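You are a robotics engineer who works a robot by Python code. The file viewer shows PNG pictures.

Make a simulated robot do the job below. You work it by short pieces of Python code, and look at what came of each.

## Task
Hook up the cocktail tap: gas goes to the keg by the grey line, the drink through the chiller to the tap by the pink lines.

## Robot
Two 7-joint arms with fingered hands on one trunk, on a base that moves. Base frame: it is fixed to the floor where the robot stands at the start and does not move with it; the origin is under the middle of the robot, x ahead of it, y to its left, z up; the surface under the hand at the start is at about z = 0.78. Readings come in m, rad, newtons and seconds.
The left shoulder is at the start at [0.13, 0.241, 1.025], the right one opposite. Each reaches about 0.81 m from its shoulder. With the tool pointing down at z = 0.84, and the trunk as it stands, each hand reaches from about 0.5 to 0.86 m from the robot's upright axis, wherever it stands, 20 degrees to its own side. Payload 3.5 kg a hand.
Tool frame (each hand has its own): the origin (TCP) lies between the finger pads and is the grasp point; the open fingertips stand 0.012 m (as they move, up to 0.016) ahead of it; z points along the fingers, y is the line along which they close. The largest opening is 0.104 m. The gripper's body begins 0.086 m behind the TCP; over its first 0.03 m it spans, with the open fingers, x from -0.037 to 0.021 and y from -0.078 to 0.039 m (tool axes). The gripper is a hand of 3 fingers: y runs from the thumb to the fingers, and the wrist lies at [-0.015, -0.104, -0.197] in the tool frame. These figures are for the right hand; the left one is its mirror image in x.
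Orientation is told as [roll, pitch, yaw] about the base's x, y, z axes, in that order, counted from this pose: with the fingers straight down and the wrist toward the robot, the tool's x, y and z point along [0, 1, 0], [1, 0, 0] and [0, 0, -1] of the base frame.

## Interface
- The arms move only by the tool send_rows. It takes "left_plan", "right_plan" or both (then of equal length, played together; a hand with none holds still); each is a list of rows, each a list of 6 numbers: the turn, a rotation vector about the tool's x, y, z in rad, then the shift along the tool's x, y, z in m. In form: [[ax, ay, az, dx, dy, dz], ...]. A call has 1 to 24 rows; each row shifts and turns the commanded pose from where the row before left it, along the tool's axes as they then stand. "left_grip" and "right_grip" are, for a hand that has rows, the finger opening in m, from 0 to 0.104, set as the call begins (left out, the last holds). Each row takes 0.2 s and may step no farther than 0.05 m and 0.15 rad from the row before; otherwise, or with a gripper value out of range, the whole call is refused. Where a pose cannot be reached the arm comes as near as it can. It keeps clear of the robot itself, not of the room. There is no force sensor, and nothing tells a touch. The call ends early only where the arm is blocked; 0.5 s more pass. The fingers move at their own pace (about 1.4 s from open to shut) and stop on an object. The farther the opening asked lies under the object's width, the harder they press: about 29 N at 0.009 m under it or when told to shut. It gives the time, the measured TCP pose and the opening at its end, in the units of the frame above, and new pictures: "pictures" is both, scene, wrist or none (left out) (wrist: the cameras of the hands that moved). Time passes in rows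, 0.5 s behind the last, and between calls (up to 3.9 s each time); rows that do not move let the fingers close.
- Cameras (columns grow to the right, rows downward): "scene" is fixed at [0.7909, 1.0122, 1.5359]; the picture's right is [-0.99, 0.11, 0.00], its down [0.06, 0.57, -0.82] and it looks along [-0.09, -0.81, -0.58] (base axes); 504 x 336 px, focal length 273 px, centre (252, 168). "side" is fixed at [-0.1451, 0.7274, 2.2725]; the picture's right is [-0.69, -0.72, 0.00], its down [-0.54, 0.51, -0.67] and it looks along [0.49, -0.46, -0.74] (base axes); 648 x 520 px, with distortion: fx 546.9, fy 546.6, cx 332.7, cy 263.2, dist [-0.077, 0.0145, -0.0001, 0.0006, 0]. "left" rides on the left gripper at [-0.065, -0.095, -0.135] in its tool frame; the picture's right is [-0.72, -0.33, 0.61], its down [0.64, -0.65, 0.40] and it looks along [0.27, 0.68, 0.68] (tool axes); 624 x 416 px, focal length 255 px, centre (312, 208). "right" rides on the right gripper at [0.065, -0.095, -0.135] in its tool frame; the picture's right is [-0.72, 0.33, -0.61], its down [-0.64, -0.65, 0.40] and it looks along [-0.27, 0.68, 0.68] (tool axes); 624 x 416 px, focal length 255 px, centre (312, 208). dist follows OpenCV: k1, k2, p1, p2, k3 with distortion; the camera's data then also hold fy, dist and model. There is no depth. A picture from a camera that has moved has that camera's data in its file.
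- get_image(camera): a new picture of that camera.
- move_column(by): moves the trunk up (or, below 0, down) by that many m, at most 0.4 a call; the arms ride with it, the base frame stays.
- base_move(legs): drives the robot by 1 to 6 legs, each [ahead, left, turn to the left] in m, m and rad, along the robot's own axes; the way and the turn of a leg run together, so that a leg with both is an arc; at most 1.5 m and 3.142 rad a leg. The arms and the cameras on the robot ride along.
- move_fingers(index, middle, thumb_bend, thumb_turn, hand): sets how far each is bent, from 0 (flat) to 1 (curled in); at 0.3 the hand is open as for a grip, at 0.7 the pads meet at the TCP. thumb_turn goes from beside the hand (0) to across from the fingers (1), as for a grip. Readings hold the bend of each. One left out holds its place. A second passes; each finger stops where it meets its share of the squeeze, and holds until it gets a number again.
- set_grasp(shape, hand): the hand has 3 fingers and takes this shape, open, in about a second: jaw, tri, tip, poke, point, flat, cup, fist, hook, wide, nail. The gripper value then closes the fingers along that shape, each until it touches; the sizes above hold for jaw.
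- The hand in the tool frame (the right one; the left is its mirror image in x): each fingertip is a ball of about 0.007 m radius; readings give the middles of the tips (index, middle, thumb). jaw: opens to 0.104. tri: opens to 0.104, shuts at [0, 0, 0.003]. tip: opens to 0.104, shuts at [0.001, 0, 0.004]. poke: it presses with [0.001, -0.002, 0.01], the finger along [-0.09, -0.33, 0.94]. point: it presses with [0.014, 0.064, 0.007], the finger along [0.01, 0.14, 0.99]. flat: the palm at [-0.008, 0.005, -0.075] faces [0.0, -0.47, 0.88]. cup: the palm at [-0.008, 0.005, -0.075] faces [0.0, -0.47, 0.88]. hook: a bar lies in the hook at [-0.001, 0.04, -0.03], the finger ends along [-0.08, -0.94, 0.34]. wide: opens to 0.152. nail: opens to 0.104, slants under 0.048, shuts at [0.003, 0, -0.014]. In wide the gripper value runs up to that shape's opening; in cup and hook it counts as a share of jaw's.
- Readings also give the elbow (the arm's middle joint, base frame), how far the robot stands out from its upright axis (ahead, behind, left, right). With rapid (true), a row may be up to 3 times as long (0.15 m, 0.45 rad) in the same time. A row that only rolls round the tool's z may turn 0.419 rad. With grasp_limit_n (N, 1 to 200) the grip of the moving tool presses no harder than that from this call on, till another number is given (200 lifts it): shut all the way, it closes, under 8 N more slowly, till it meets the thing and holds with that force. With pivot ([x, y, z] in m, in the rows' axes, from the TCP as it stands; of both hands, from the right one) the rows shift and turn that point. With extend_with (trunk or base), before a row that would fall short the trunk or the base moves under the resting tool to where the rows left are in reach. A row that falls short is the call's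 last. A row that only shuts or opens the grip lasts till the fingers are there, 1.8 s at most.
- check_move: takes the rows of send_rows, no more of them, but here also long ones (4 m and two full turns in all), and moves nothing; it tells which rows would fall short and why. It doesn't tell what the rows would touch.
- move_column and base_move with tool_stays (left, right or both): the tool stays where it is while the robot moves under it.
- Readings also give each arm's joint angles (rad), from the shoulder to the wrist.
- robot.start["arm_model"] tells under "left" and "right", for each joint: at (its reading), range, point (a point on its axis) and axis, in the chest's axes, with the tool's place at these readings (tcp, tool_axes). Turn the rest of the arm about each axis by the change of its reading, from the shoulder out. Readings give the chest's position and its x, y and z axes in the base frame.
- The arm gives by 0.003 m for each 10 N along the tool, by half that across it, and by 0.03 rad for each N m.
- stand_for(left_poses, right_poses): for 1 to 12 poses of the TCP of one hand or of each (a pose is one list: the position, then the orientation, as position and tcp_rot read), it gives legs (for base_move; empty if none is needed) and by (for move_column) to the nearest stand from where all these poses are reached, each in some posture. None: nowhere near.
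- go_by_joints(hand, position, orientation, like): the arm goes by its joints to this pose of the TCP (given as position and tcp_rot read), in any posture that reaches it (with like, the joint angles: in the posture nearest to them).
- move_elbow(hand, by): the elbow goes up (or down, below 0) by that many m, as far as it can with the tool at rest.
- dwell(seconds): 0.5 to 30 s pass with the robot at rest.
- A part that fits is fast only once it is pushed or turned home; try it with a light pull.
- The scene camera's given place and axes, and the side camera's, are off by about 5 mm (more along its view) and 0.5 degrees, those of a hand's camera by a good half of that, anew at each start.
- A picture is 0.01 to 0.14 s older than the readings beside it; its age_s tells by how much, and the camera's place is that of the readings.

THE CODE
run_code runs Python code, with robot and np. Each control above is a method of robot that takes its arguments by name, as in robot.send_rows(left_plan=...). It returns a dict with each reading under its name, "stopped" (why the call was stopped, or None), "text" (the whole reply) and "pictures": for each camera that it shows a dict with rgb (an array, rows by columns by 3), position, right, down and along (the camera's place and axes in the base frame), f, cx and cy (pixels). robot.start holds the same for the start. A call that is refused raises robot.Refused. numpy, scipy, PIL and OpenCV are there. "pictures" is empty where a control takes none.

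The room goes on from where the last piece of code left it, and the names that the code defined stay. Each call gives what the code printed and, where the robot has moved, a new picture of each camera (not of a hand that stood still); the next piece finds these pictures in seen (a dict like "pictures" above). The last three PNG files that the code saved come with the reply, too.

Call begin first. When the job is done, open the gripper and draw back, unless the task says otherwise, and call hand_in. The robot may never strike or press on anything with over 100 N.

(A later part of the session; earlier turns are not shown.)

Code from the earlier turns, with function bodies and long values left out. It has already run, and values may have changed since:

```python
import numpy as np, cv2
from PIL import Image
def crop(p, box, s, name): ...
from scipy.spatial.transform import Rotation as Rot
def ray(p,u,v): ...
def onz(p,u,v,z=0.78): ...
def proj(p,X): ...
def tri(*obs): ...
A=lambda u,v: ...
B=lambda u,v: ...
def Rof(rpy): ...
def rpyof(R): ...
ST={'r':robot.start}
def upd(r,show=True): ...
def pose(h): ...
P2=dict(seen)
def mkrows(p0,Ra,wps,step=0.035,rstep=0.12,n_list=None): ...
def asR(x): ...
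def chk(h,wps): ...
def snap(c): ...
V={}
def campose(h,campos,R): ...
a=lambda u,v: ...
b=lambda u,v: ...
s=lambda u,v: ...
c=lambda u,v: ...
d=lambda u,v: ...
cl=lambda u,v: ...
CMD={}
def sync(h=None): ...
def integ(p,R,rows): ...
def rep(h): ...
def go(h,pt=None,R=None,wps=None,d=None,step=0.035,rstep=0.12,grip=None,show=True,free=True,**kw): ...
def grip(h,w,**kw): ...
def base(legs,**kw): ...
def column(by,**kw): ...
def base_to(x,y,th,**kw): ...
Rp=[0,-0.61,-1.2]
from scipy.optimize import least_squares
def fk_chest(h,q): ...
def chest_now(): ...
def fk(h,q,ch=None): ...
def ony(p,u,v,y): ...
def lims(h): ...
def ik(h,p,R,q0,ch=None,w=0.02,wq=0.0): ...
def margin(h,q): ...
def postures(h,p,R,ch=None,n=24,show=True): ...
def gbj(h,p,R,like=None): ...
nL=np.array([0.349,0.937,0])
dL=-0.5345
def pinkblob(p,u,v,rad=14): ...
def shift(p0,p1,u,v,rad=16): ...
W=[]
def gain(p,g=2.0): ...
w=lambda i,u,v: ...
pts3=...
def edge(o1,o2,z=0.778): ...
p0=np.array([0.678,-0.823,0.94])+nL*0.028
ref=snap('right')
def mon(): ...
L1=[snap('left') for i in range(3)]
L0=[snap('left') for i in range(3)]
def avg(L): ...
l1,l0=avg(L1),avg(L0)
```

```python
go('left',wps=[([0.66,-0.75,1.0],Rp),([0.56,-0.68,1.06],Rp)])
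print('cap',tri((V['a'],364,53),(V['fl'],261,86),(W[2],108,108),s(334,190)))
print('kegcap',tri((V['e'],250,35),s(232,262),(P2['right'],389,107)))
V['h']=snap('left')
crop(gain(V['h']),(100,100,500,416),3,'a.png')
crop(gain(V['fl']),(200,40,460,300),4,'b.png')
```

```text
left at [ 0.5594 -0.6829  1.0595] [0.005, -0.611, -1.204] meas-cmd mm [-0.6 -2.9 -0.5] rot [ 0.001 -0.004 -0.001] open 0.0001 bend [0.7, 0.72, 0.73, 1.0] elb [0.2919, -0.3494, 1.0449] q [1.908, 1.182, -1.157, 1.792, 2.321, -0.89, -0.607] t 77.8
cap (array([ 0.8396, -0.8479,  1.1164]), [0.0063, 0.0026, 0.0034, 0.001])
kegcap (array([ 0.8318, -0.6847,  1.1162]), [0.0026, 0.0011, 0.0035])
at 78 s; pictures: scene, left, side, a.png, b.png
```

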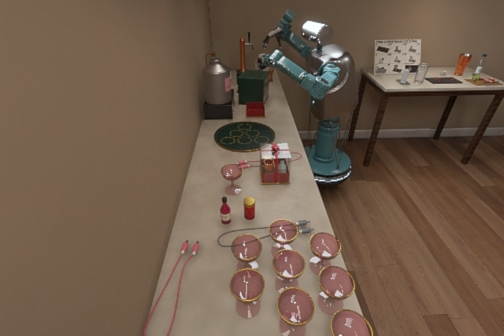

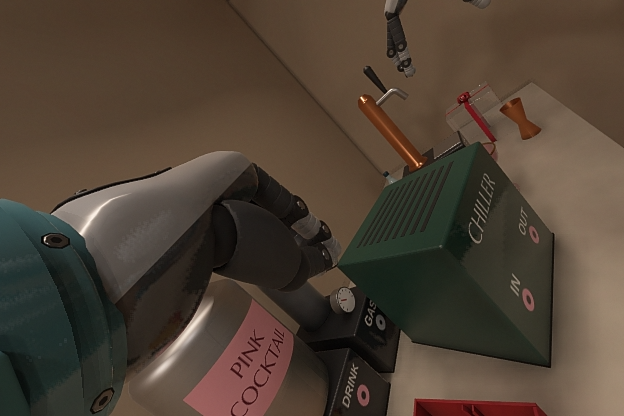

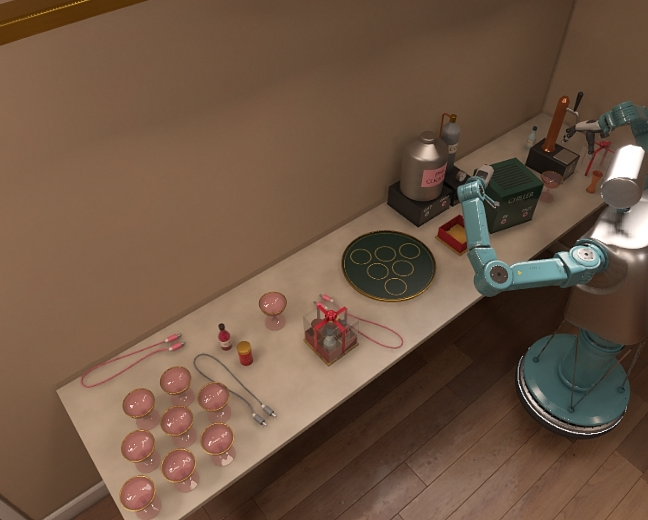

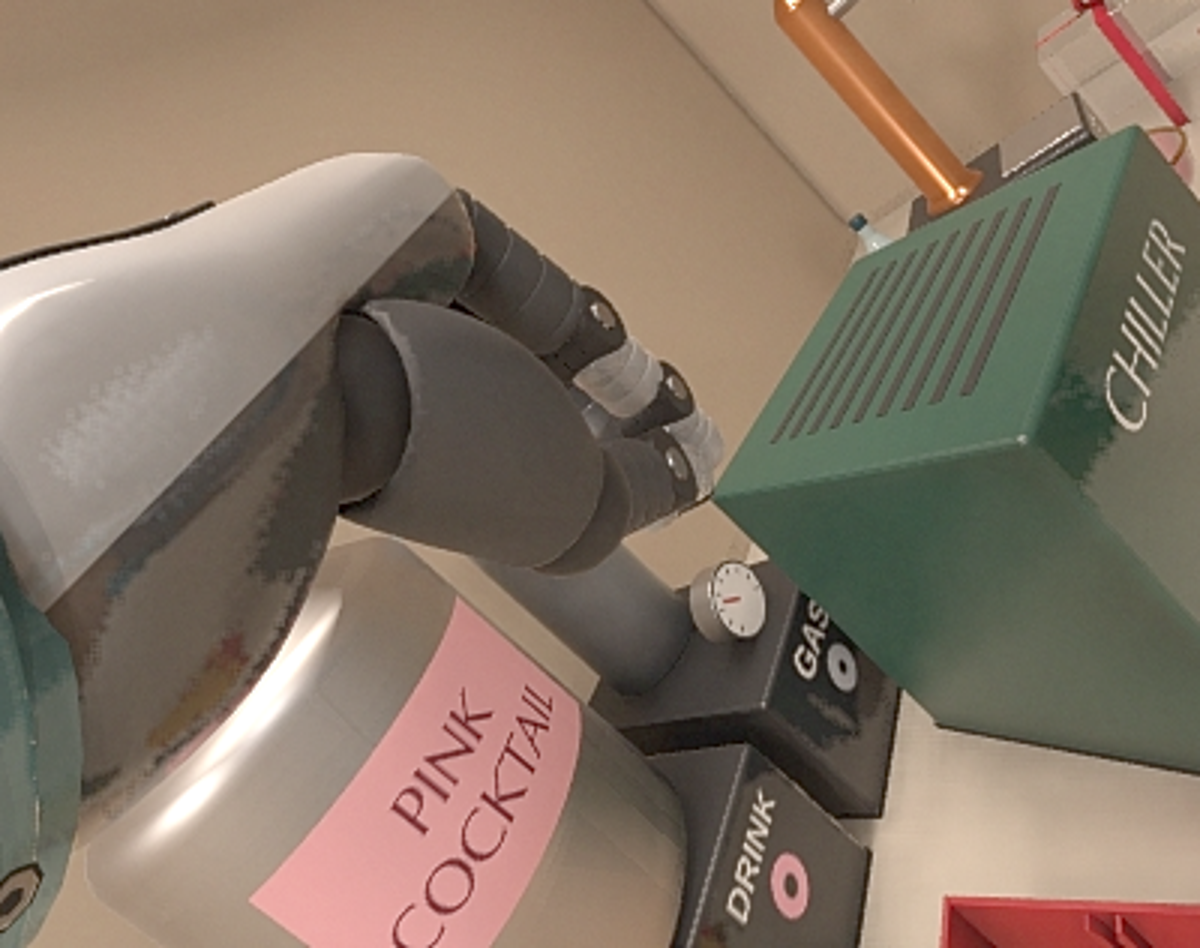

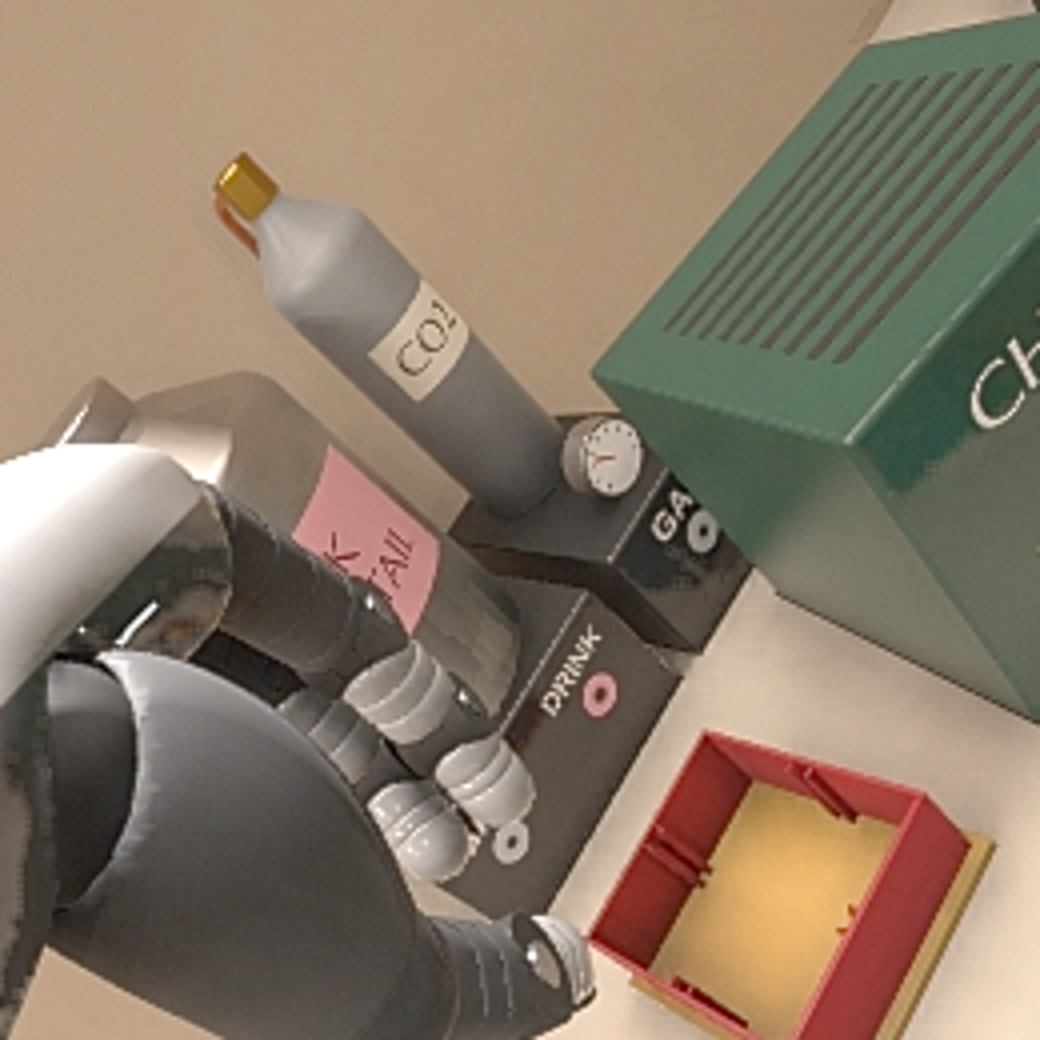

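```python
go('left',[0.52,-0.76,1.10],[0,-0.61,-0.75])
grip('right',0.0)
r=base([[0.05,0,0]],tool_stays='both')
Rq=[0,-0.7,0.45]
wps=[([0.62,-1.0,1.10],Rq),([0.825,-0.925,1.04],Rq)]
chk('right',wps+[([0.83,-0.885,1.04],Rq)])
```

```text
left at [ 0.5204 -0.7599  1.1008] [-0.002, -0.611, -0.751] meas-cmd mm [0.4 0.1 0.8] rot [-0.002  0.    -0.002] open 0.0001 bend [0.7, 0.72, 0.73, 1.0] elb [0.3022, -0.368, 1.0982] q [2.265, 1.082, -1.328, 2.248, 1.339, -0.855, 0.766] t 79.0
right at [ 0.4201 -1.0576  1.099 ] [0.003, 0.003, -0.145] meas-cmd mm [ 0.9 -1.1 -0.2] rot [0. 0. 0.] open 0.0 bend [0.7, 0.71, 0.7, 1.0] elb [0.2903, -1.3021, 1.1611] q [2.407, 0.794, -1.115, 2.103, -1.456, 1.981, -1.759] t 83.1
  tips [[0.0062, 0.0023, 0.004], [-0.0115, 0.0022, 0.003], [0.0003, -0.0054, 0.0029]]
t 84.7 stopped None base [0.0412, -0.8488, -0.055] trunk [-0.132, 0.622]
  left [0.5202, -0.7598, 1.101] [-0.005, -0.61, -0.753] open 0.0001 elb [0.33, -0.3597, 1.1016] q [2.306, 1.148, -1.262, 2.403, 1.368, -0.923, 0.873]
  right [0.4186, -1.0582, 1.1001] [0.003, 0.002, -0.145] open 0.0 elb [0.3255, -1.3077, 1.1717] q [2.464, 0.812, -1.045, 2.22, -1.297, 2.025, -1.616]
every row is in reach
right fingertips at the last pose, as now bent (base frame): [[0.828, -0.877, 1.037], [0.836, -0.891, 1.039], [0.833, -0.883, 1.043]]
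at 85 s; pictures: scene, right, left, side
```

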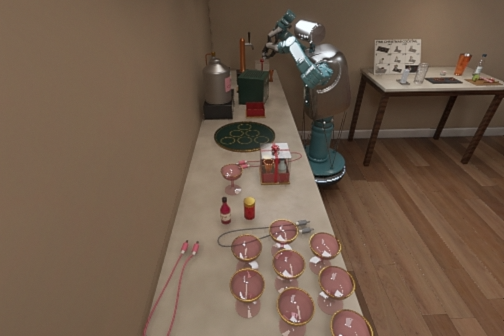

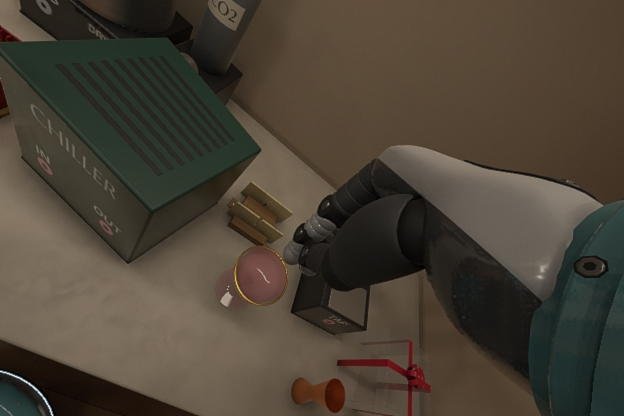

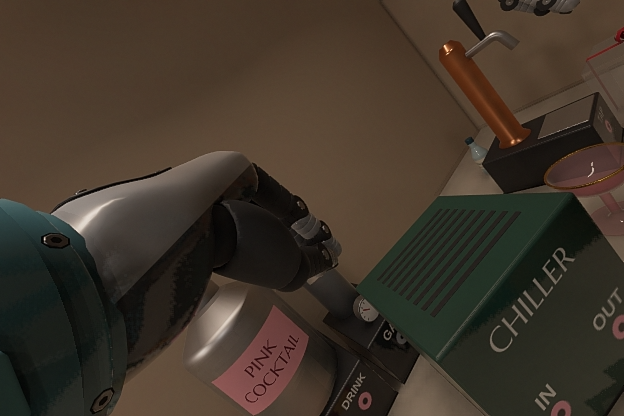

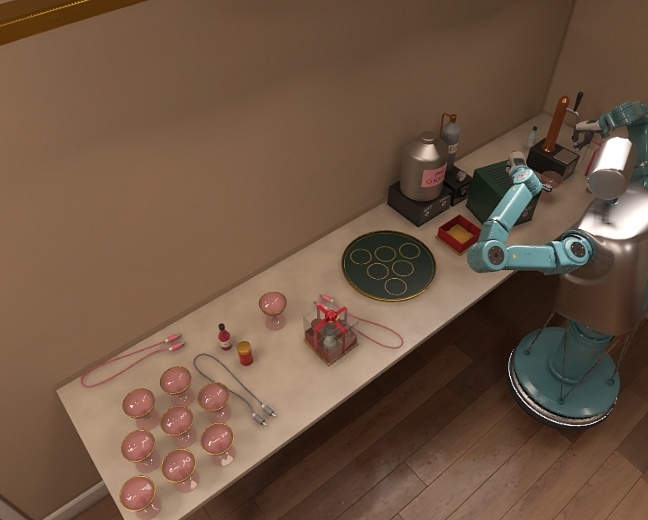

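```python
print('tap handle top',tri((V['d'],430,85),(V['c'],430,118),(V['h'],367,70)))
print('tower top',tri((V['d'],367,76),(V['c'],394,113),(V['h'],362,99)))
print('spout',tri((V['h'],406,96),s(832,212)))
go('left',[0.56,-0.64,1.08],[0,-0.5,-0.15])
go('right',wps=wps[:1])
go('right',wps=wps[1:])
V['i']=snap('left')
```

```text
tap handle top (array([ 0.5691, -1.3081,  1.1627]), [0.0036, 0.0019, 0.0029])
tower top (array([ 0.6219, -1.3003,  1.1167]), [0.0025, 0.0018, 0.0007])
spout (array([ 0.5339, -1.2965,  1.0438]), [0.0018, 0.0018])
left at [ 0.5575 -0.6406  1.0808] [-0.003, -0.501, -0.143] meas-cmd mm [-2.5 -0.6  0.8] rot [-0.003 -0.001  0.006] open 0.0001 bend [0.7, 0.72, 0.73, 1.0] elb [0.3159, -0.3496, 1.0978] q [2.386, 1.215, -1.279, 2.417, 1.222, -1.447, 1.145] t 86.4
right at [ 0.6182 -1.0012  1.0994] [0.0, -0.7, 0.456] meas-cmd mm [-1.8 -1.2 -0.6] rot [0.    0.    0.006] open 0.0 bend [0.72, 0.72, 0.76, 1.0] elb [0.3332, -1.3382, 1.0783] q [2.112, 0.972, -1.225, 2.175, -2.142, 0.967, -2.197] t 88.4
right at [ 0.8266 -0.925   1.0378] [0.002, -0.699, 0.451] meas-cmd mm [ 1.6 -0.  -2.2] rot [0.001 0.002 0.002] open 0.0 bend [0.72, 0.72, 0.76, 1.0] elb [0.439, -1.2056, 1.0558] q [1.97, 0.405, -1.384, 1.264, -2.225, 0.581, -2.477] t 90.2
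at 90 s; pictures: scene, right, left, side
```

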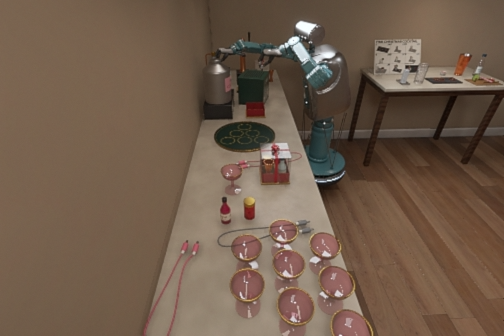

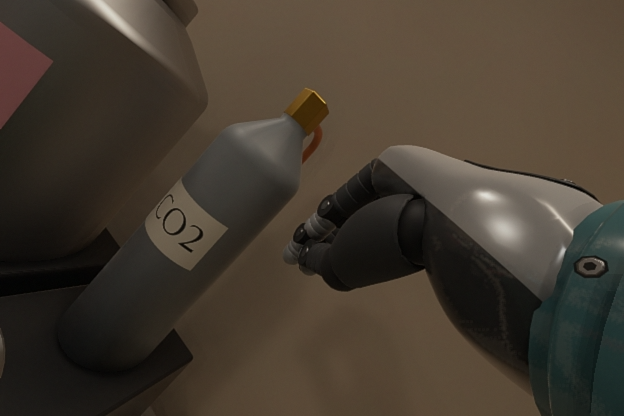

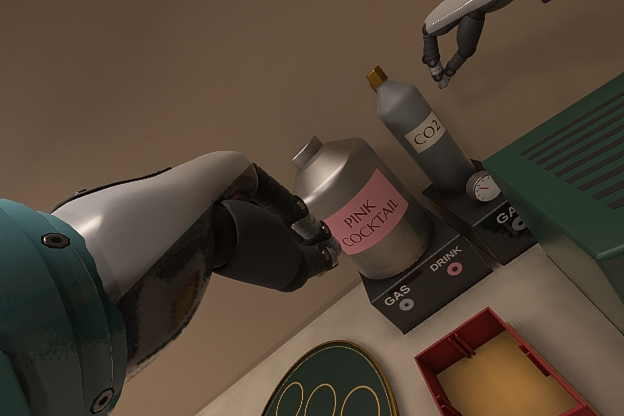

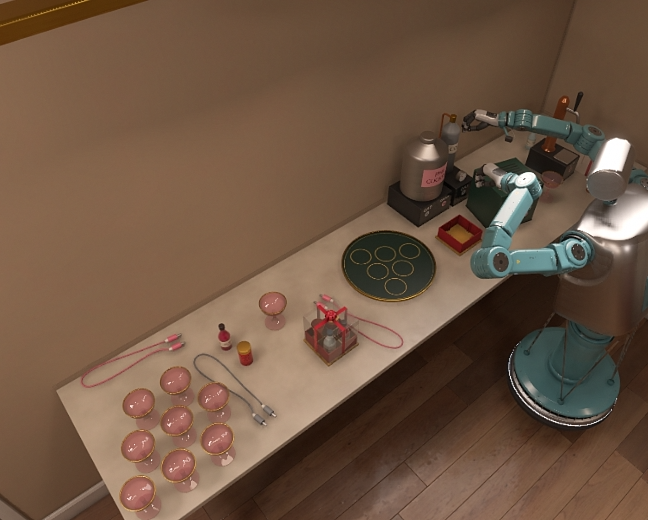

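```python
go('right',[0.828,-0.908,1.04],Rq)
ref=snap('left')
def mon():
    im=snap('left')
    return {k:tuple(np.round(shift(ref,im,*uv,rad=9).astype(float),1).tolist()) for k,uv in dict(cap=(376,76),gauge=(484,187),gas=(510,217),kegcap=(305,152),kegD=(450,263),chil=(545,158)).items()}
nB=np.array([0.065,0.998,0])
for i in range(14):
    go('right',d=nB*0.002,show=False,free=False)
    pm,Rm=pose('right');cp,cR=CMD['right']
    e=(cp-pm)@nB
    m=mon()
    print('cmd %.4f meas %.4f err %.4f'%(cp[1],pm[1],e),np.round(Rot.from_matrix(Rm@cR.T).as_rotvec(),3),ST['r']['right_bend'],m)
    if e>0.004 or ST['r']['stopped'] or np.hypot(*(np.array(m['cap'])-m['kegcap']))>1.0: break
```

```text
right at [ 0.8298 -0.9072  1.0386] [0.001, -0.7, 0.446] meas-cmd mm [ 1.8  0.8 -1.4] rot [ 0.001  0.    -0.003] open 0.0 bend [0.72, 0.72, 0.76, 1.0] elb [0.4458, -1.1891, 1.0581] q [1.969, 0.351, -1.381, 1.23, -2.272, 0.597, -2.436] t 90.9
cmd -0.9058 meas -0.9056 err -0.0001 [ 0.    -0.001 -0.005] [0.72, 0.72, 0.76, 1.0] {'cap': (-0.1, 0.3), 'gauge': (-0.2, 0.1), 'gas': (-0.2, 0.2), 'kegcap': (0.3, -0.3), 'kegD': (-0.1, 0.1), 'chil': (0.7, -0.3)}
cmd -0.9038 meas -0.9023 err -0.0015 [ 0.002 -0.    -0.004] [0.72, 0.72, 0.76, 1.0] {'cap': (-0.1, 0.3), 'gauge': (-0.2, 0.2), 'gas': (-0.2, 0.2), 'kegcap': (0.2, -0.2), 'kegD': (-0.1, 0.2), 'chil': (-0.2, 0.2)}
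cmd -0.9018 meas -0.9000 err -0.0017 [ 0.002 -0.    -0.004] [0.72, 0.72, 0.76, 1.0] {'cap': (-0.1, 0.3), 'gauge': (-0.2, 0.1), 'gas': (-0.2, 0.2), 'kegcap': (0.4, -0.3), 'kegD': (-0.1, 0.2), 'chil': (1.9, -1.0)}
cmd -0.8998 meas -0.8988 err -0.0010 [ 0.002 -0.    -0.004] [0.72, 0.72, 0.76, 1.0] {'cap': (-0.1, 0.3), 'gauge': (-0.1, 0.1), 'gas': (-0.2, 0.2), 'kegcap': (0.2, -0.2), 'kegD': (-0.1, 0.2), 'chil': (-0.2, 0.2)}
cmd -0.8978 meas -0.8982 err 0.0004 [-0.    -0.    -0.005] [0.72, 0.72, 0.76, 1.0] {'cap': (-0.3, 0.4), 'gauge': (-0.2, 0.3), 'gas': (-0.3, 0.3), 'kegcap': (-0.3, 0.3), 'kegD': (-0.2, 0.3), 'chil': (-0.5, 0.4)}
cmd -0.8958 meas -0.8980 err 0.0022 [-0.    -0.    -0.005] [0.72, 0.72, 0.76, 1.0] {'cap': (-0.3, 0.5), 'gauge': (-0.3, 0.3), 'gas': (-0.4, 0.3), 'kegcap': (0.5, -0.4), 'kegD': (-0.3, 0.4), 'chil': (2.0, -0.9)}
at 94 s; pictures: scene, right, side
```

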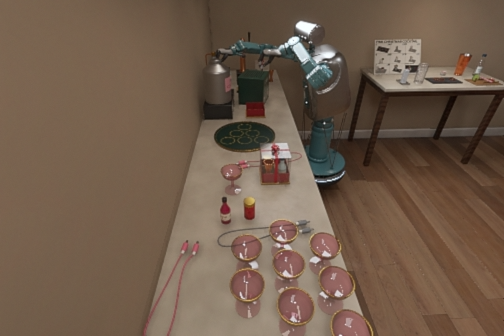

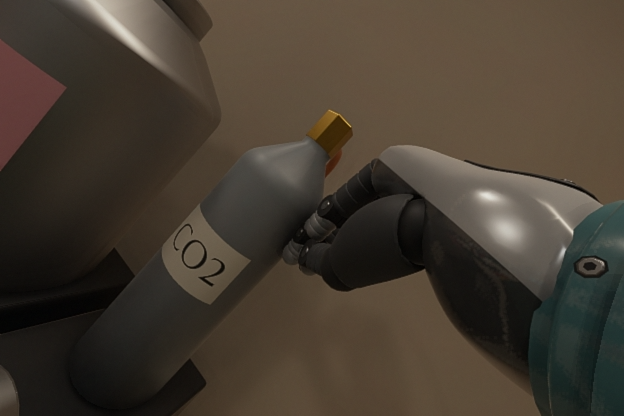

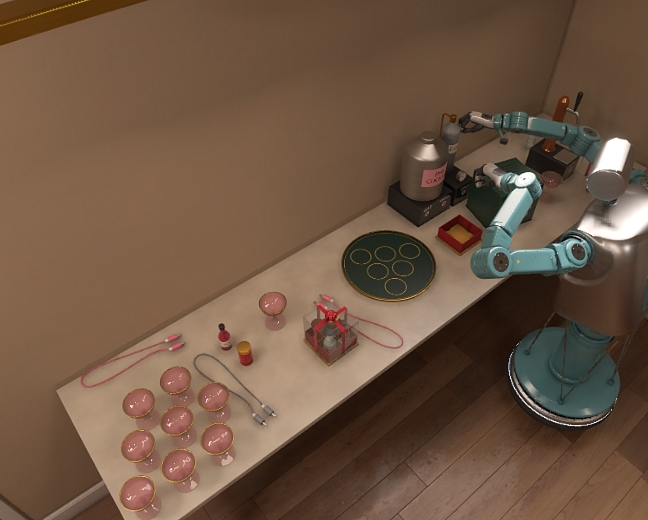

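```python
for i in range(2):
    go('right',d=nB*0.0018,show=False,free=False)
    pm,Rm=pose('right');cp,cR=CMD['right']
    e=(cp-pm)@nB
    m=mon()
    print('cmd %.4f meas %.4f err %.4f'%(cp[1],pm[1],e),np.round(Rot.from_matrix(Rm@cR.T).as_rotvec(),3),ST['r']['right_bend'],m)
    if e>0.005 or ST['r']['stopped']: break
r1=snap('right')
go('right',d=-nB*0.006,free=False)
r0=snap('right')
for k,uv in dict(cap=(330,130),co2=(200,255),co2b=(213,300),label=(63,88),stand=(203,383),kegst=(115,250),finger=(326,207)).items(): print(k,shift(r0,r1,*uv,rad=10))
go('right',d=-nB*0.025,free=False)
```

```text
cmd -0.8940 meas -0.8979 err 0.0039 [ 0.001 -0.001 -0.006] [0.72, 0.72, 0.76, 1.0] {'cap': (-0.5, 0.9), 'gauge': (-0.5, 0.5), 'gas': (-0.5, 0.5), 'kegcap': (0.1, 0.1), 'kegD': (-0.4, 0.5), 'chil': (4.1, -2.0)}
cmd -0.8922 meas -0.8947 err 0.0024 [ 0.003 -0.001 -0.007] [0.72, 0.72, 0.76, 1.0] {'cap': (-1.8, 1.7), 'gauge': (-1.2, 0.7), 'gas': (-1.0, 0.6), 'kegcap': (-0.3, 0.5), 'kegD': (-0.4, 0.5), 'chil': (-0.6, 0.6)}
right at [ 0.8295 -0.8983  1.0409] [0.0, -0.702, 0.443] meas-cmd mm [ 0.3 -0.1  1.3] rot [ 0.001 -0.002 -0.006] open 0.0 bend [0.72, 0.72, 0.76, 1.0] elb [0.448, -1.1813, 1.0571] q [1.972, 0.328, -1.379, 1.218, -2.29, 0.604, -2.421] t 95.4
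cap [ 3.98 -5.89]
co2 [-0.77  1.07]
co2b [-0.57  1.1 ]
label [-2.35  1.98]
stand [0.31 1.51]
kegst [-0.79  1.66]
finger [-0.03  0.06]
right at [ 0.8279 -0.9208  1.0406] [0.001, -0.701, 0.446] meas-cmd mm [0.4 2.3 1. ] rot [ 0.001 -0.001 -0.002] open 0.0 bend [0.72, 0.72, 0.76, 1.0] elb [0.4433, -1.1995, 1.0583] q [1.972, 0.391, -1.382, 1.255, -2.244, 0.588, -2.459] t 96.1
at 96 s; pictures: scene, right, side
```

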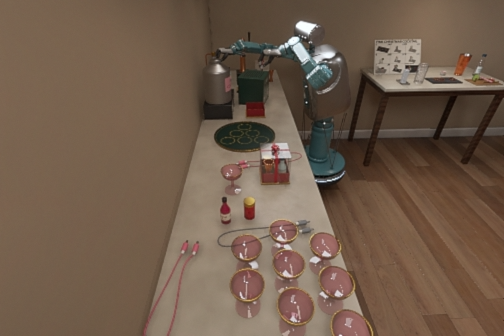

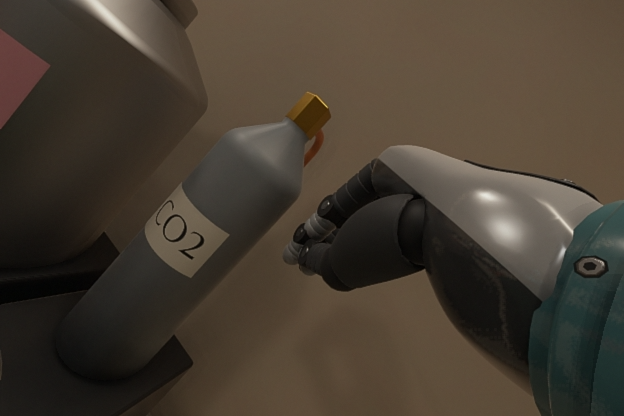

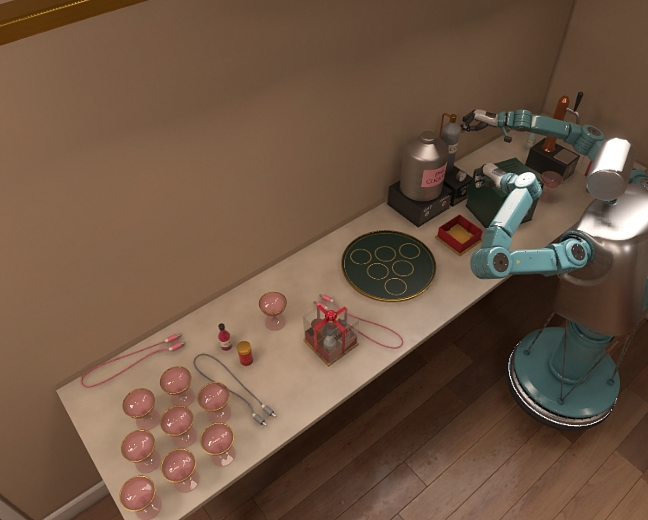

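```python
go('right',wps=[([0.70,-0.97,1.10],Rq),([0.52,-1.02,1.12],[0,-0.3,0.1])])
go('left',[0.54,-0.64,1.08],[0,-0.61,-0.9])
r=base([[-0.14,-0.02,0]],tool_stays='both')
go('right',[0.43,-1.08,1.10],[0,0,-0.15])
Rs=[0,-0.61,-1.45]
chk('left',[([0.55,-0.70,1.02],Rs),([0.556,-0.73,0.935],Rs),([0.43,-0.85,0.935],Rs)])
```

```text
right at [ 0.5182 -1.0208  1.1205] [0.002, -0.302, 0.094] meas-cmd mm [-1.8 -0.8  0.5] rot [ 0.002 -0.002 -0.005] open 0.0 bend [0.72, 0.72, 0.76, 1.0] elb [0.3366, -1.3015, 1.1593] q [2.433, 0.799, -1.187, 2.162, -1.709, 1.677, -1.932] t 98.9
left at [ 0.5397 -0.6422  1.0801] [0.003, -0.615, -0.898] meas-cmd mm [-0.3 -2.2  0.1] rot [-0.002 -0.005  0.004] open 0.0001 bend [0.7, 0.72, 0.73, 1.0] elb [0.2403, -0.3161, 1.0497] q [2.168, 1.529, -1.279, 2.192, 2.063, -0.77, -0.113] t 100.8
t 104.3 stopped None base [-0.0954, -0.8602, -0.055] trunk [-0.133, 0.621]
  left [0.5445, -0.6415, 1.0802] [0.001, -0.611, -0.9] open 0.0001 elb [0.2006, -0.3678, 1.0634] q [2.065, 1.173, -1.33, 1.635, 2.149, -0.799, -0.45]
  right [0.523, -1.02, 1.1199] [0.002, -0.302, 0.096] open 0.0 elb [0.2488, -1.2696, 1.1499] q [2.295, 0.606, -1.302, 1.695, -1.93, 1.47, -2.204]
right at [ 0.4273 -1.0779  1.098 ] [0.003, 0.0, -0.148] meas-cmd mm [-2.7  2.1 -2. ] rot [ 0.003 -0.     0.002] open 0.0 bend [0.72, 0.72, 0.76, 1.0] elb [0.2174, -1.2999, 1.1598] q [2.429, 0.73, -1.325, 1.81, -1.625, 1.81, -2.002] t 105.5
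every row is in reach
left fingertips at the last pose, as now bent (base frame): [[0.424, -0.857, 0.935], [0.438, -0.849, 0.933], [0.428, -0.851, 0.934]]
at 105 s; pictures: scene, right, left, side
```

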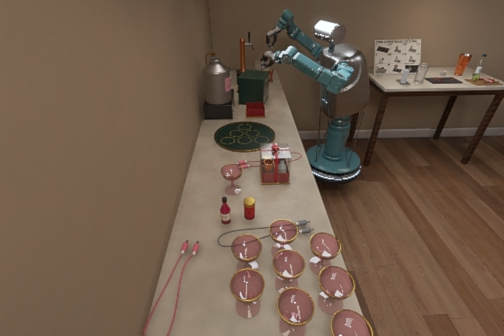

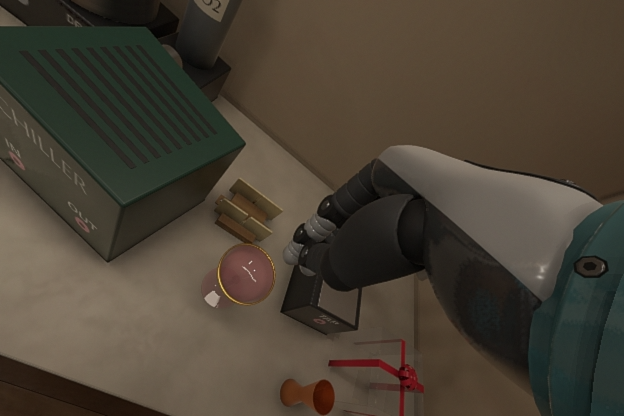

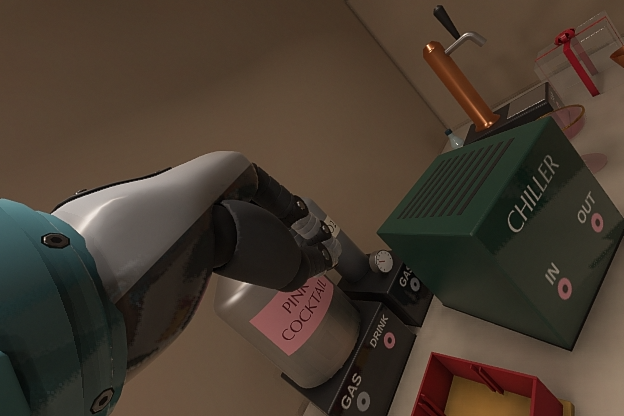

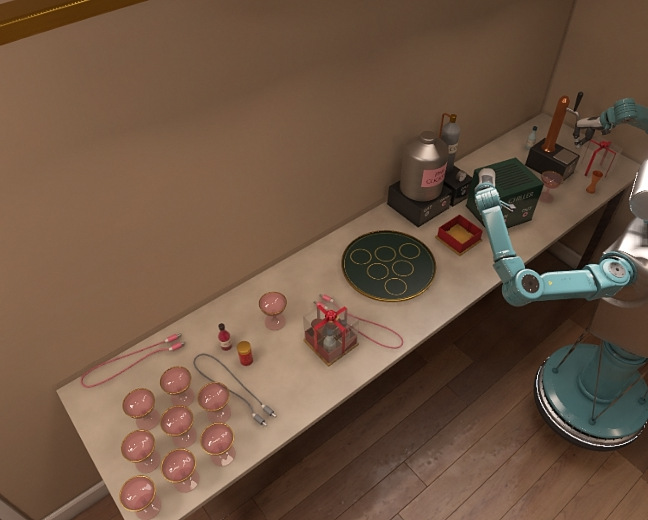

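```python
from scipy.ndimage import map_coordinates, gaussian_filter
def projm(p,X):
    X=np.atleast_2d(X)-p['position']
    z=X@p['along']; return np.c_[p['cx']+p['f']*(X@p['right'])/z,p['cy']+p['f']*(X@p['down'])/z]
ZT=0.778
def boxpts(s_,hd=0.0895,hw=0.0985,h=0.184):
    x,y,th=s_[:3];c_,n_=np.cos(th),np.sin(th);P={}
    for na,a_ in(('f',-hd),('b',hd)):
        for nb,b_ in(('l',hw),('r',-hw)):
            for nz,z in(('',ZT),('t',ZT+h)):
                P[na+nb+nz]=np.array([x+a_*c_-b_*n_,y+a_*n_+b_*c_,z])
    return P
def fitbox(p,s0,edges,rad=6,it=4):
    im=gaussian_filter(p['rgb'].astype(float),(0.8,0.8,0)); s_=np.array(s0,float)
    for k in range(it):
        P=boxpts(s_);obs=[]
        for e in edges:
            ts=np.linspace(0.08,0.92,15);X=P[e[0]]+ts[:,None]*(P[e[1]]-P[e[0]]);U=projm(p,X)
            t_=U[-1]-U[0];t_/=np.linalg.norm(t_);n_=np.array([-t_[1],t_[0]])
            for tt,u in zip(ts,U):
                if not(rad+2<u[0]<622-rad and rad+2<u[1]<414-rad): continue
                ss=np.arange(-rad,rad+.01,0.25);Q=u+ss[:,None]*n_
                col=np.stack([map_coordinates(im[...,ch],[Q[:,1],Q[:,0]],order=1) for ch in range(3)],1)
                g=np.linalg.norm(col[4:]-col[:-4],axis=1);j=g.argmax()
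                if g[j]>4: obs.append((e,tt,Q[j+2],n_))
        def f(z):
            P=boxpts(z);return np.array([(projm(p,P[e[0]]+tt*(P[e[1]]-P[e[0]]))[0]-q)@n_ for e,tt,q,n_ in obs])
        so=least_squares(f,s_,loss='cauchy',f_scale=1.0,x_scale=[.01,.01,.05]);s_=so.x
    return s_,np.median(np.abs(so.fun)),len(obs)
def drawbox(p,s_,name='a.png',sc=2):
    im=cv2.resize(gain(p),None,fx=sc,fy=sc,interpolation=cv2.INTER_CUBIC);P=boxpts(s_)
    for e in [('fl','fr'),('fr','br'),('br','bl'),('bl','fl'),('flt','frt'),('frt','brt'),('brt','blt'),('blt','flt'),('fl','flt'),('fr','frt'),('br','brt'),('bl','blt')]:
        U=(projm(p,[P[e[0]],P[e[1]]])+0.5)*sc;cv2.line(im,tuple(U[0].astype(int).tolist()),tuple(U[1].astype(int).tolist()),(255,255,0),1,cv2.LINE_AA)
    Image.fromarray(im).save(name)
go('right',[0.42,-1.05,1.10],[0,0,-0.15])
ER=[('fl','fr'),('fr','br'),('br','brt'),('brt','blt'),('frt','brt'),('flt','frt')]
im=snap('right')
CH0,res,n=fitbox(im,[0.5757,-0.890,np.radians(-20.2)],ER);print(CH0,np.degrees(CH0[2]),res,n)
drawbox(im,CH0)
pc=np.array([0.525,-0.766,0.935])+0.028*np.array([0.937,-0.349,0])
go('left',wps=[([0.56,-0.70,1.02],Rs),(pc+nL*0.04,Rs)])
```

```text
right at [ 0.4191 -1.0489  1.099 ] [0.002, 0.0, -0.148] meas-cmd mm [-0.9  1.1 -1. ] rot [ 0.002 -0.     0.002] open 0.0 bend [0.72, 0.72, 0.76, 1.0] elb [0.2163, -1.285, 1.1771] q [2.512, 0.667, -1.389, 1.82, -1.566, 1.787, -1.916] t 106.2
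[ 0.5745 -0.8912 -0.3294] -18.871928948499253 1.0855058148213508 90
left at [ 0.5646 -0.739   0.9358] [0.006, -0.61, -1.454] meas-cmd mm [-0.6 -0.7  0.8] rot [ 0.001 -0.005 -0.001] open 0.0001 bend [0.7, 0.72, 0.73, 1.0] elb [0.2935, -0.4492, 0.995] q [1.705, 0.771, -1.199, 1.19, 2.475, -1.117, -1.201] t 108.3
at 108 s; pictures: scene, right, left, side, a.png
```

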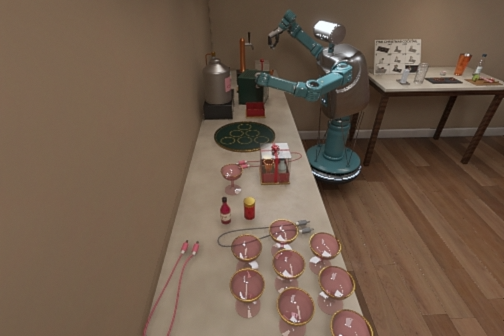

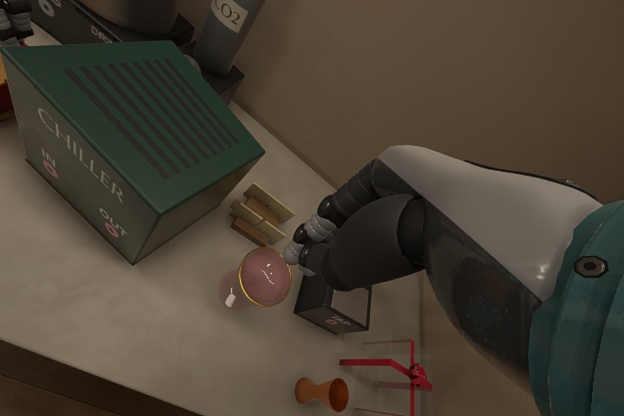

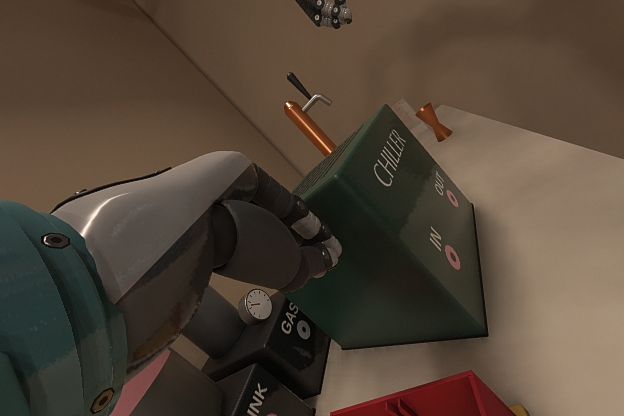

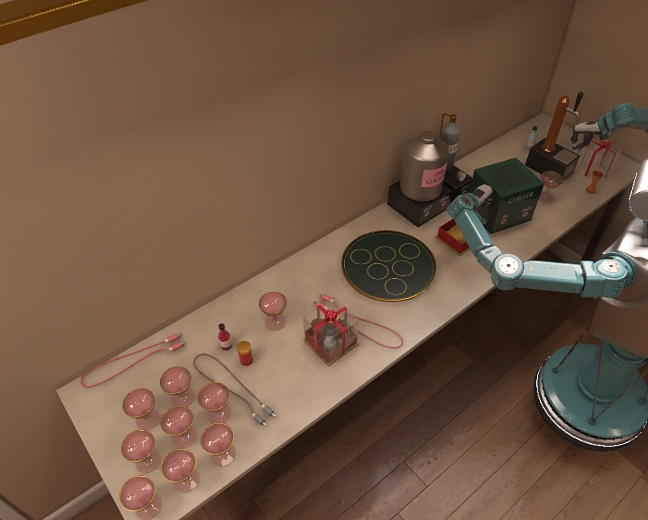

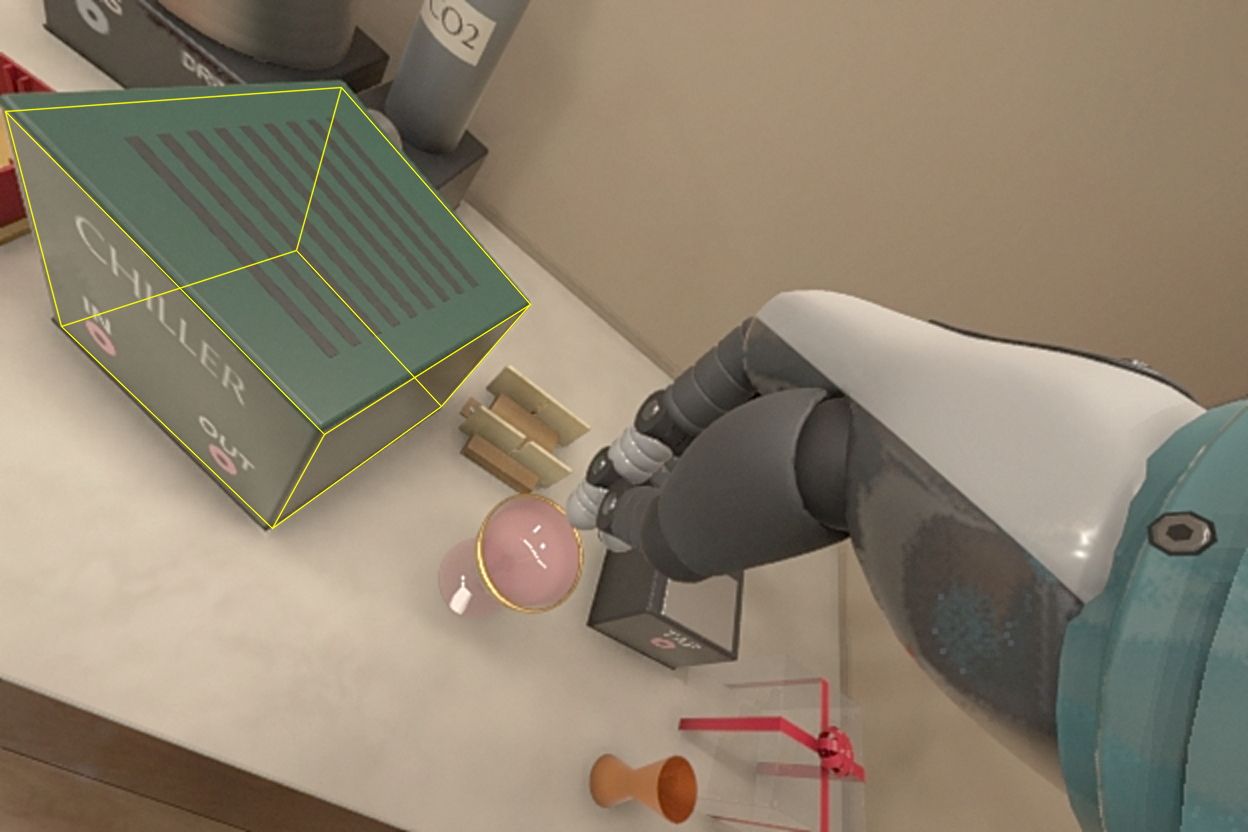

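```python
def force(h):
    pm,Rm=pose(h);cp,cR=CMD[h];e=cR.T@(cp-pm)*1000
    return cR@(e/np.array([.15,.15,.3]))
for k in range(2):
    go('left',d=[0,0,0.002],show=False);go('left',d=[0,0,-0.002],show=False)
go('left',d=-nL*0.014,show=False)
CHs=CH0.copy()
def chil():
    global CHs
    CHs,res,n=fitbox(snap('right'),CHs,ER,rad=5,it=2)
    return 'chil d(mm) %s dyaw %.1f res %.2f'%(np.round((CHs-CH0)[:2]*1000,1),np.degrees(CHs[2]-CH0[2]),res)
tang=np.array([-0.94,-0.342,0])
phase=0
for i in range(22):
    dv=-nL*0.002 if phase==0 else (tang*0.7-nL*0.4)*0.0017
    go('left',d=dv,show=False,free=False)
    F=force('left');pm,Rm=pose('left');cp,cR=CMD['left']
    print(i,phase,'pm',pm,'F',np.round(F),'|F| %.0f'%np.linalg.norm(F),np.round(Rot.from_matrix(Rm@cR.T).as_rotvec(),3),ST['r']['left_bend'],chil())
    if -F@nL>38: phase=1
    if np.linalg.norm(F)>68 or ST['r']['stopped'] or abs(CHs[2]-CH0[2])>0.025: break
```

```text
0 0 pm [ 0.5595 -0.7508  0.9347] F [  2. -15.   7.] |F| 16 [-0.    -0.001  0.002] [0.7, 0.72, 0.73, 1.0] chil d(mm) [ 1.5 -1. ] dyaw -0.1 res 1.18
1 0 pm [ 0.5596 -0.7531  0.9352] F [ -4. -12.   4.] |F| 13 [ 0.001 -0.     0.   ] [0.7, 0.72, 0.73, 1.0] chil d(mm) [ 2.1 -1.1] dyaw 0.1 res 0.97
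2 0 pm [ 0.5577 -0.7568  0.9345] F [ 5. -2.  4.] |F| 7 [ 0.001 -0.     0.   ] [0.7, 0.72, 0.73, 1.0] chil d(mm) [ 1.8 -1. ] dyaw -0.0 res 1.23
3 0 pm [ 0.5564 -0.7583  0.9352] F [ 8. -3.  2.] |F| 9 [ 0.001 -0.     0.   ] [0.7, 0.72, 0.73, 1.0] chil d(mm) [ 1.8 -1. ] dyaw -0.0 res 1.07
4 0 pm [ 0.5562 -0.7599  0.9352] F [ 5. -5.  2.] |F| 7 [ 0.001 -0.     0.   ] [0.7, 0.72, 0.73, 1.0] chil d(mm) [ 1.8 -1. ] dyaw -0.0 res 1.01
5 0 pm [ 0.5561 -0.7612  0.935 ] F [ 1. -8.  4.] |F| 9 [ 0.001 -0.001  0.002] [0.7, 0.72, 0.73, 1.0] chil d(mm) [ 1.8 -0.9] dyaw -0.0 res 1.10
6 0 pm [ 0.5562 -0.7614  0.9351] F [ -4. -18.   6.] |F| 19 [ 0.001 -0.001  0.002] [0.7, 0.73, 0.73, 1.0] chil d(mm) [1.2 0.6] dyaw -0.1 res 1.18
7 0 pm [ 0.5568 -0.7621  0.9336] F [-13. -27.  14.] |F| 33 [-0.    -0.002  0.005] [0.7, 0.73, 0.73, 1.0] chil d(mm) [1.5 0.1] dyaw 0.0 res 0.85
8 0 pm [ 0.5556 -0.764   0.9347] F [-10. -25.   9.] |F| 28 [-0.    -0.002  0.003] [0.71, 0.73, 0.73, 1.0] chil d(mm) [1.1 0.5] dyaw -0.2 res 1.19
9 0 pm [ 0.5558 -0.7644  0.9349] F [-16. -33.  11.] |F| 38 [-0.    -0.004  0.008] [0.71, 0.73, 0.72, 1.0] chil d(mm) [0.9 0.8] dyaw -0.1 res 1.12
10 0 pm [ 0.5559 -0.7674  0.9367] F [-22. -24.   1.] |F| 32 [-0.001 -0.004  0.006] [0.72, 0.73, 0.72, 1.0] chil d(mm) [0.7 0.4] dyaw -0.3 res 0.96
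11 0 pm [ 0.5566 -0.7675  0.9365] F [-31. -34.   4.] |F| 47 [-0.001 -0.004  0.008] [0.72, 0.72, 0.7, 1.0] chil d(mm) [ 1.5 -1.3] dyaw -0.0 res 0.98
12 1 pm [ 0.5574 -0.7691  0.9375] F [-45. -30.  -2.] |F| 55 [-0.004 -0.002  0.011] [0.72, 0.72, 0.7, 1.0] chil d(mm) [0.2 0.3] dyaw -0.2 res 0.98
13 1 pm [ 0.5551 -0.7678  0.9362] F [-39. -45.   8.] |F| 60 [-0.014  0.002  0.016] [0.72, 0.72, 0.71, 1.0] chil d(mm) [0.4 0.1] dyaw -0.1 res 0.75
14 1 pm [ 0.5528 -0.7697  0.9375] F [-33. -38.   1.] |F| 51 [-0.013  0.     0.013] [0.73, 0.73, 0.71, 1.0] chil d(mm) [ 0.7 -0.3] dyaw -0.1 res 0.88
15 1 pm [ 0.5529 -0.7694  0.9372] F [-43. -46.   4.] |F| 63 [-0.011  0.005  0.018] [0.73, 0.72, 0.7, 1.0] chil d(mm) [1.4 0.8] dyaw 0.1 res 0.92
16 1 pm [ 0.5517 -0.7688  0.9361] F [-44. -57.  12.] |F| 73 [-0.013  0.003  0.023] [0.73, 0.73, 0.71, 1.0] chil d(mm) [1.6 0.7] dyaw 0.1 res 1.00
at 126 s; pictures: scene, left, side
```

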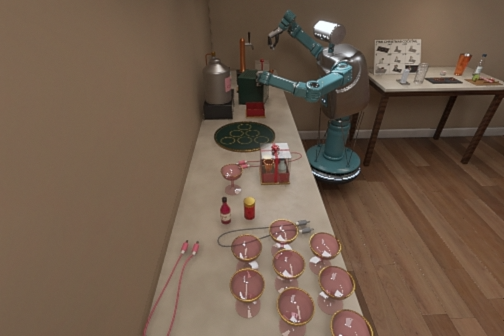

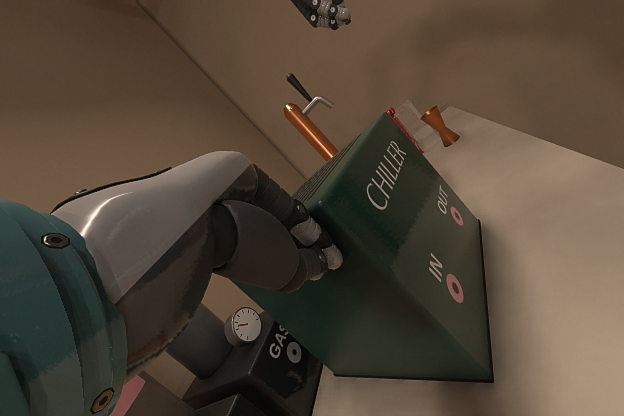

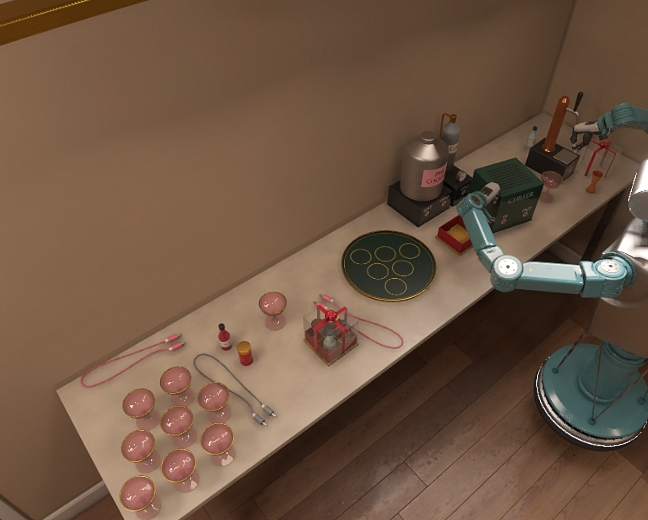

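```python
rL=ST['r']; cpL=CMD['left'][0].copy()
go('left',d=nL*0.008+np.array([0.004,0,0]),free=False)
go('left',d=nL*0.025,free=False)
rU=ST['r']
for r_ in (rL,rU): print(r_['chest position'],r_['chest axes'],r_['robot x, y, heading'],r_['right_position'])
cL=(np.array(rL['chest position']),np.array(rL['chest axes']).T);cU=(np.array(rU['chest position']),np.array(rU['chest axes']).T)
pl=np.array(rL['left_position'])
pu=cU[0]+cU[1]@cL[1].T@(pl-cL[0])
print('trunk part mm',(pl-pu)*1000,'total mm',(pl-cpL)*1000, 'unloaded bias',(pose('left')[0]-CMD['left'][0])*1000)
print(chil())
```

```text
left at [ 0.5541 -0.7689  0.9362] [-0.004, -0.619, -1.438] meas-cmd mm [2.  2.7 0.8] rot [-0.012  0.005  0.009] open 0.0001 bend [0.72, 0.72, 0.7, 1.0] elb [0.2924, -0.4521, 0.9922] q [1.695, 0.768, -1.21, 1.297, 2.45, -1.011, -1.133] t 126.2
left at [ 0.5602 -0.7466  0.937 ] [-0.002, -0.615, -1.448] meas-cmd mm [-0.6  1.6  1.6] rot [-0.008  0.004  0.   ] open 0.0001 bend [0.72, 0.72, 0.7, 1.0] elb [0.2914, -0.4487, 0.9942] q [1.723, 0.782, -1.234, 1.236, 2.496, -1.073, -1.185] t 127.1
[0.0191, -0.8647, 1.0321] [[0.95, -0.0558, -0.3074], [0.058, 0.9983, -0.0019], [0.307, -0.016, 0.9516]] [-0.0955, -0.8602, -0.055] [0.4194, -1.0456, 1.0986]
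[0.0178, -0.8655, 1.0308] [[0.9495, -0.0555, -0.3088], [0.0583, 0.9983, -0.0001], [0.3082, -0.0179, 0.9511]] [-0.0955, -0.8603, -0.055] [0.4178, -1.049, 1.0991]
trunk part mm [1.3842 0.7917 1.8497] total mm [ 6.3831 10.275   0.6963] unloaded bias [-0.6339  1.554   1.5963]
chil d(mm) [1.7 0.2] dyaw -0.1 res 0.99
at 127 s; pictures: scene, left, side
```

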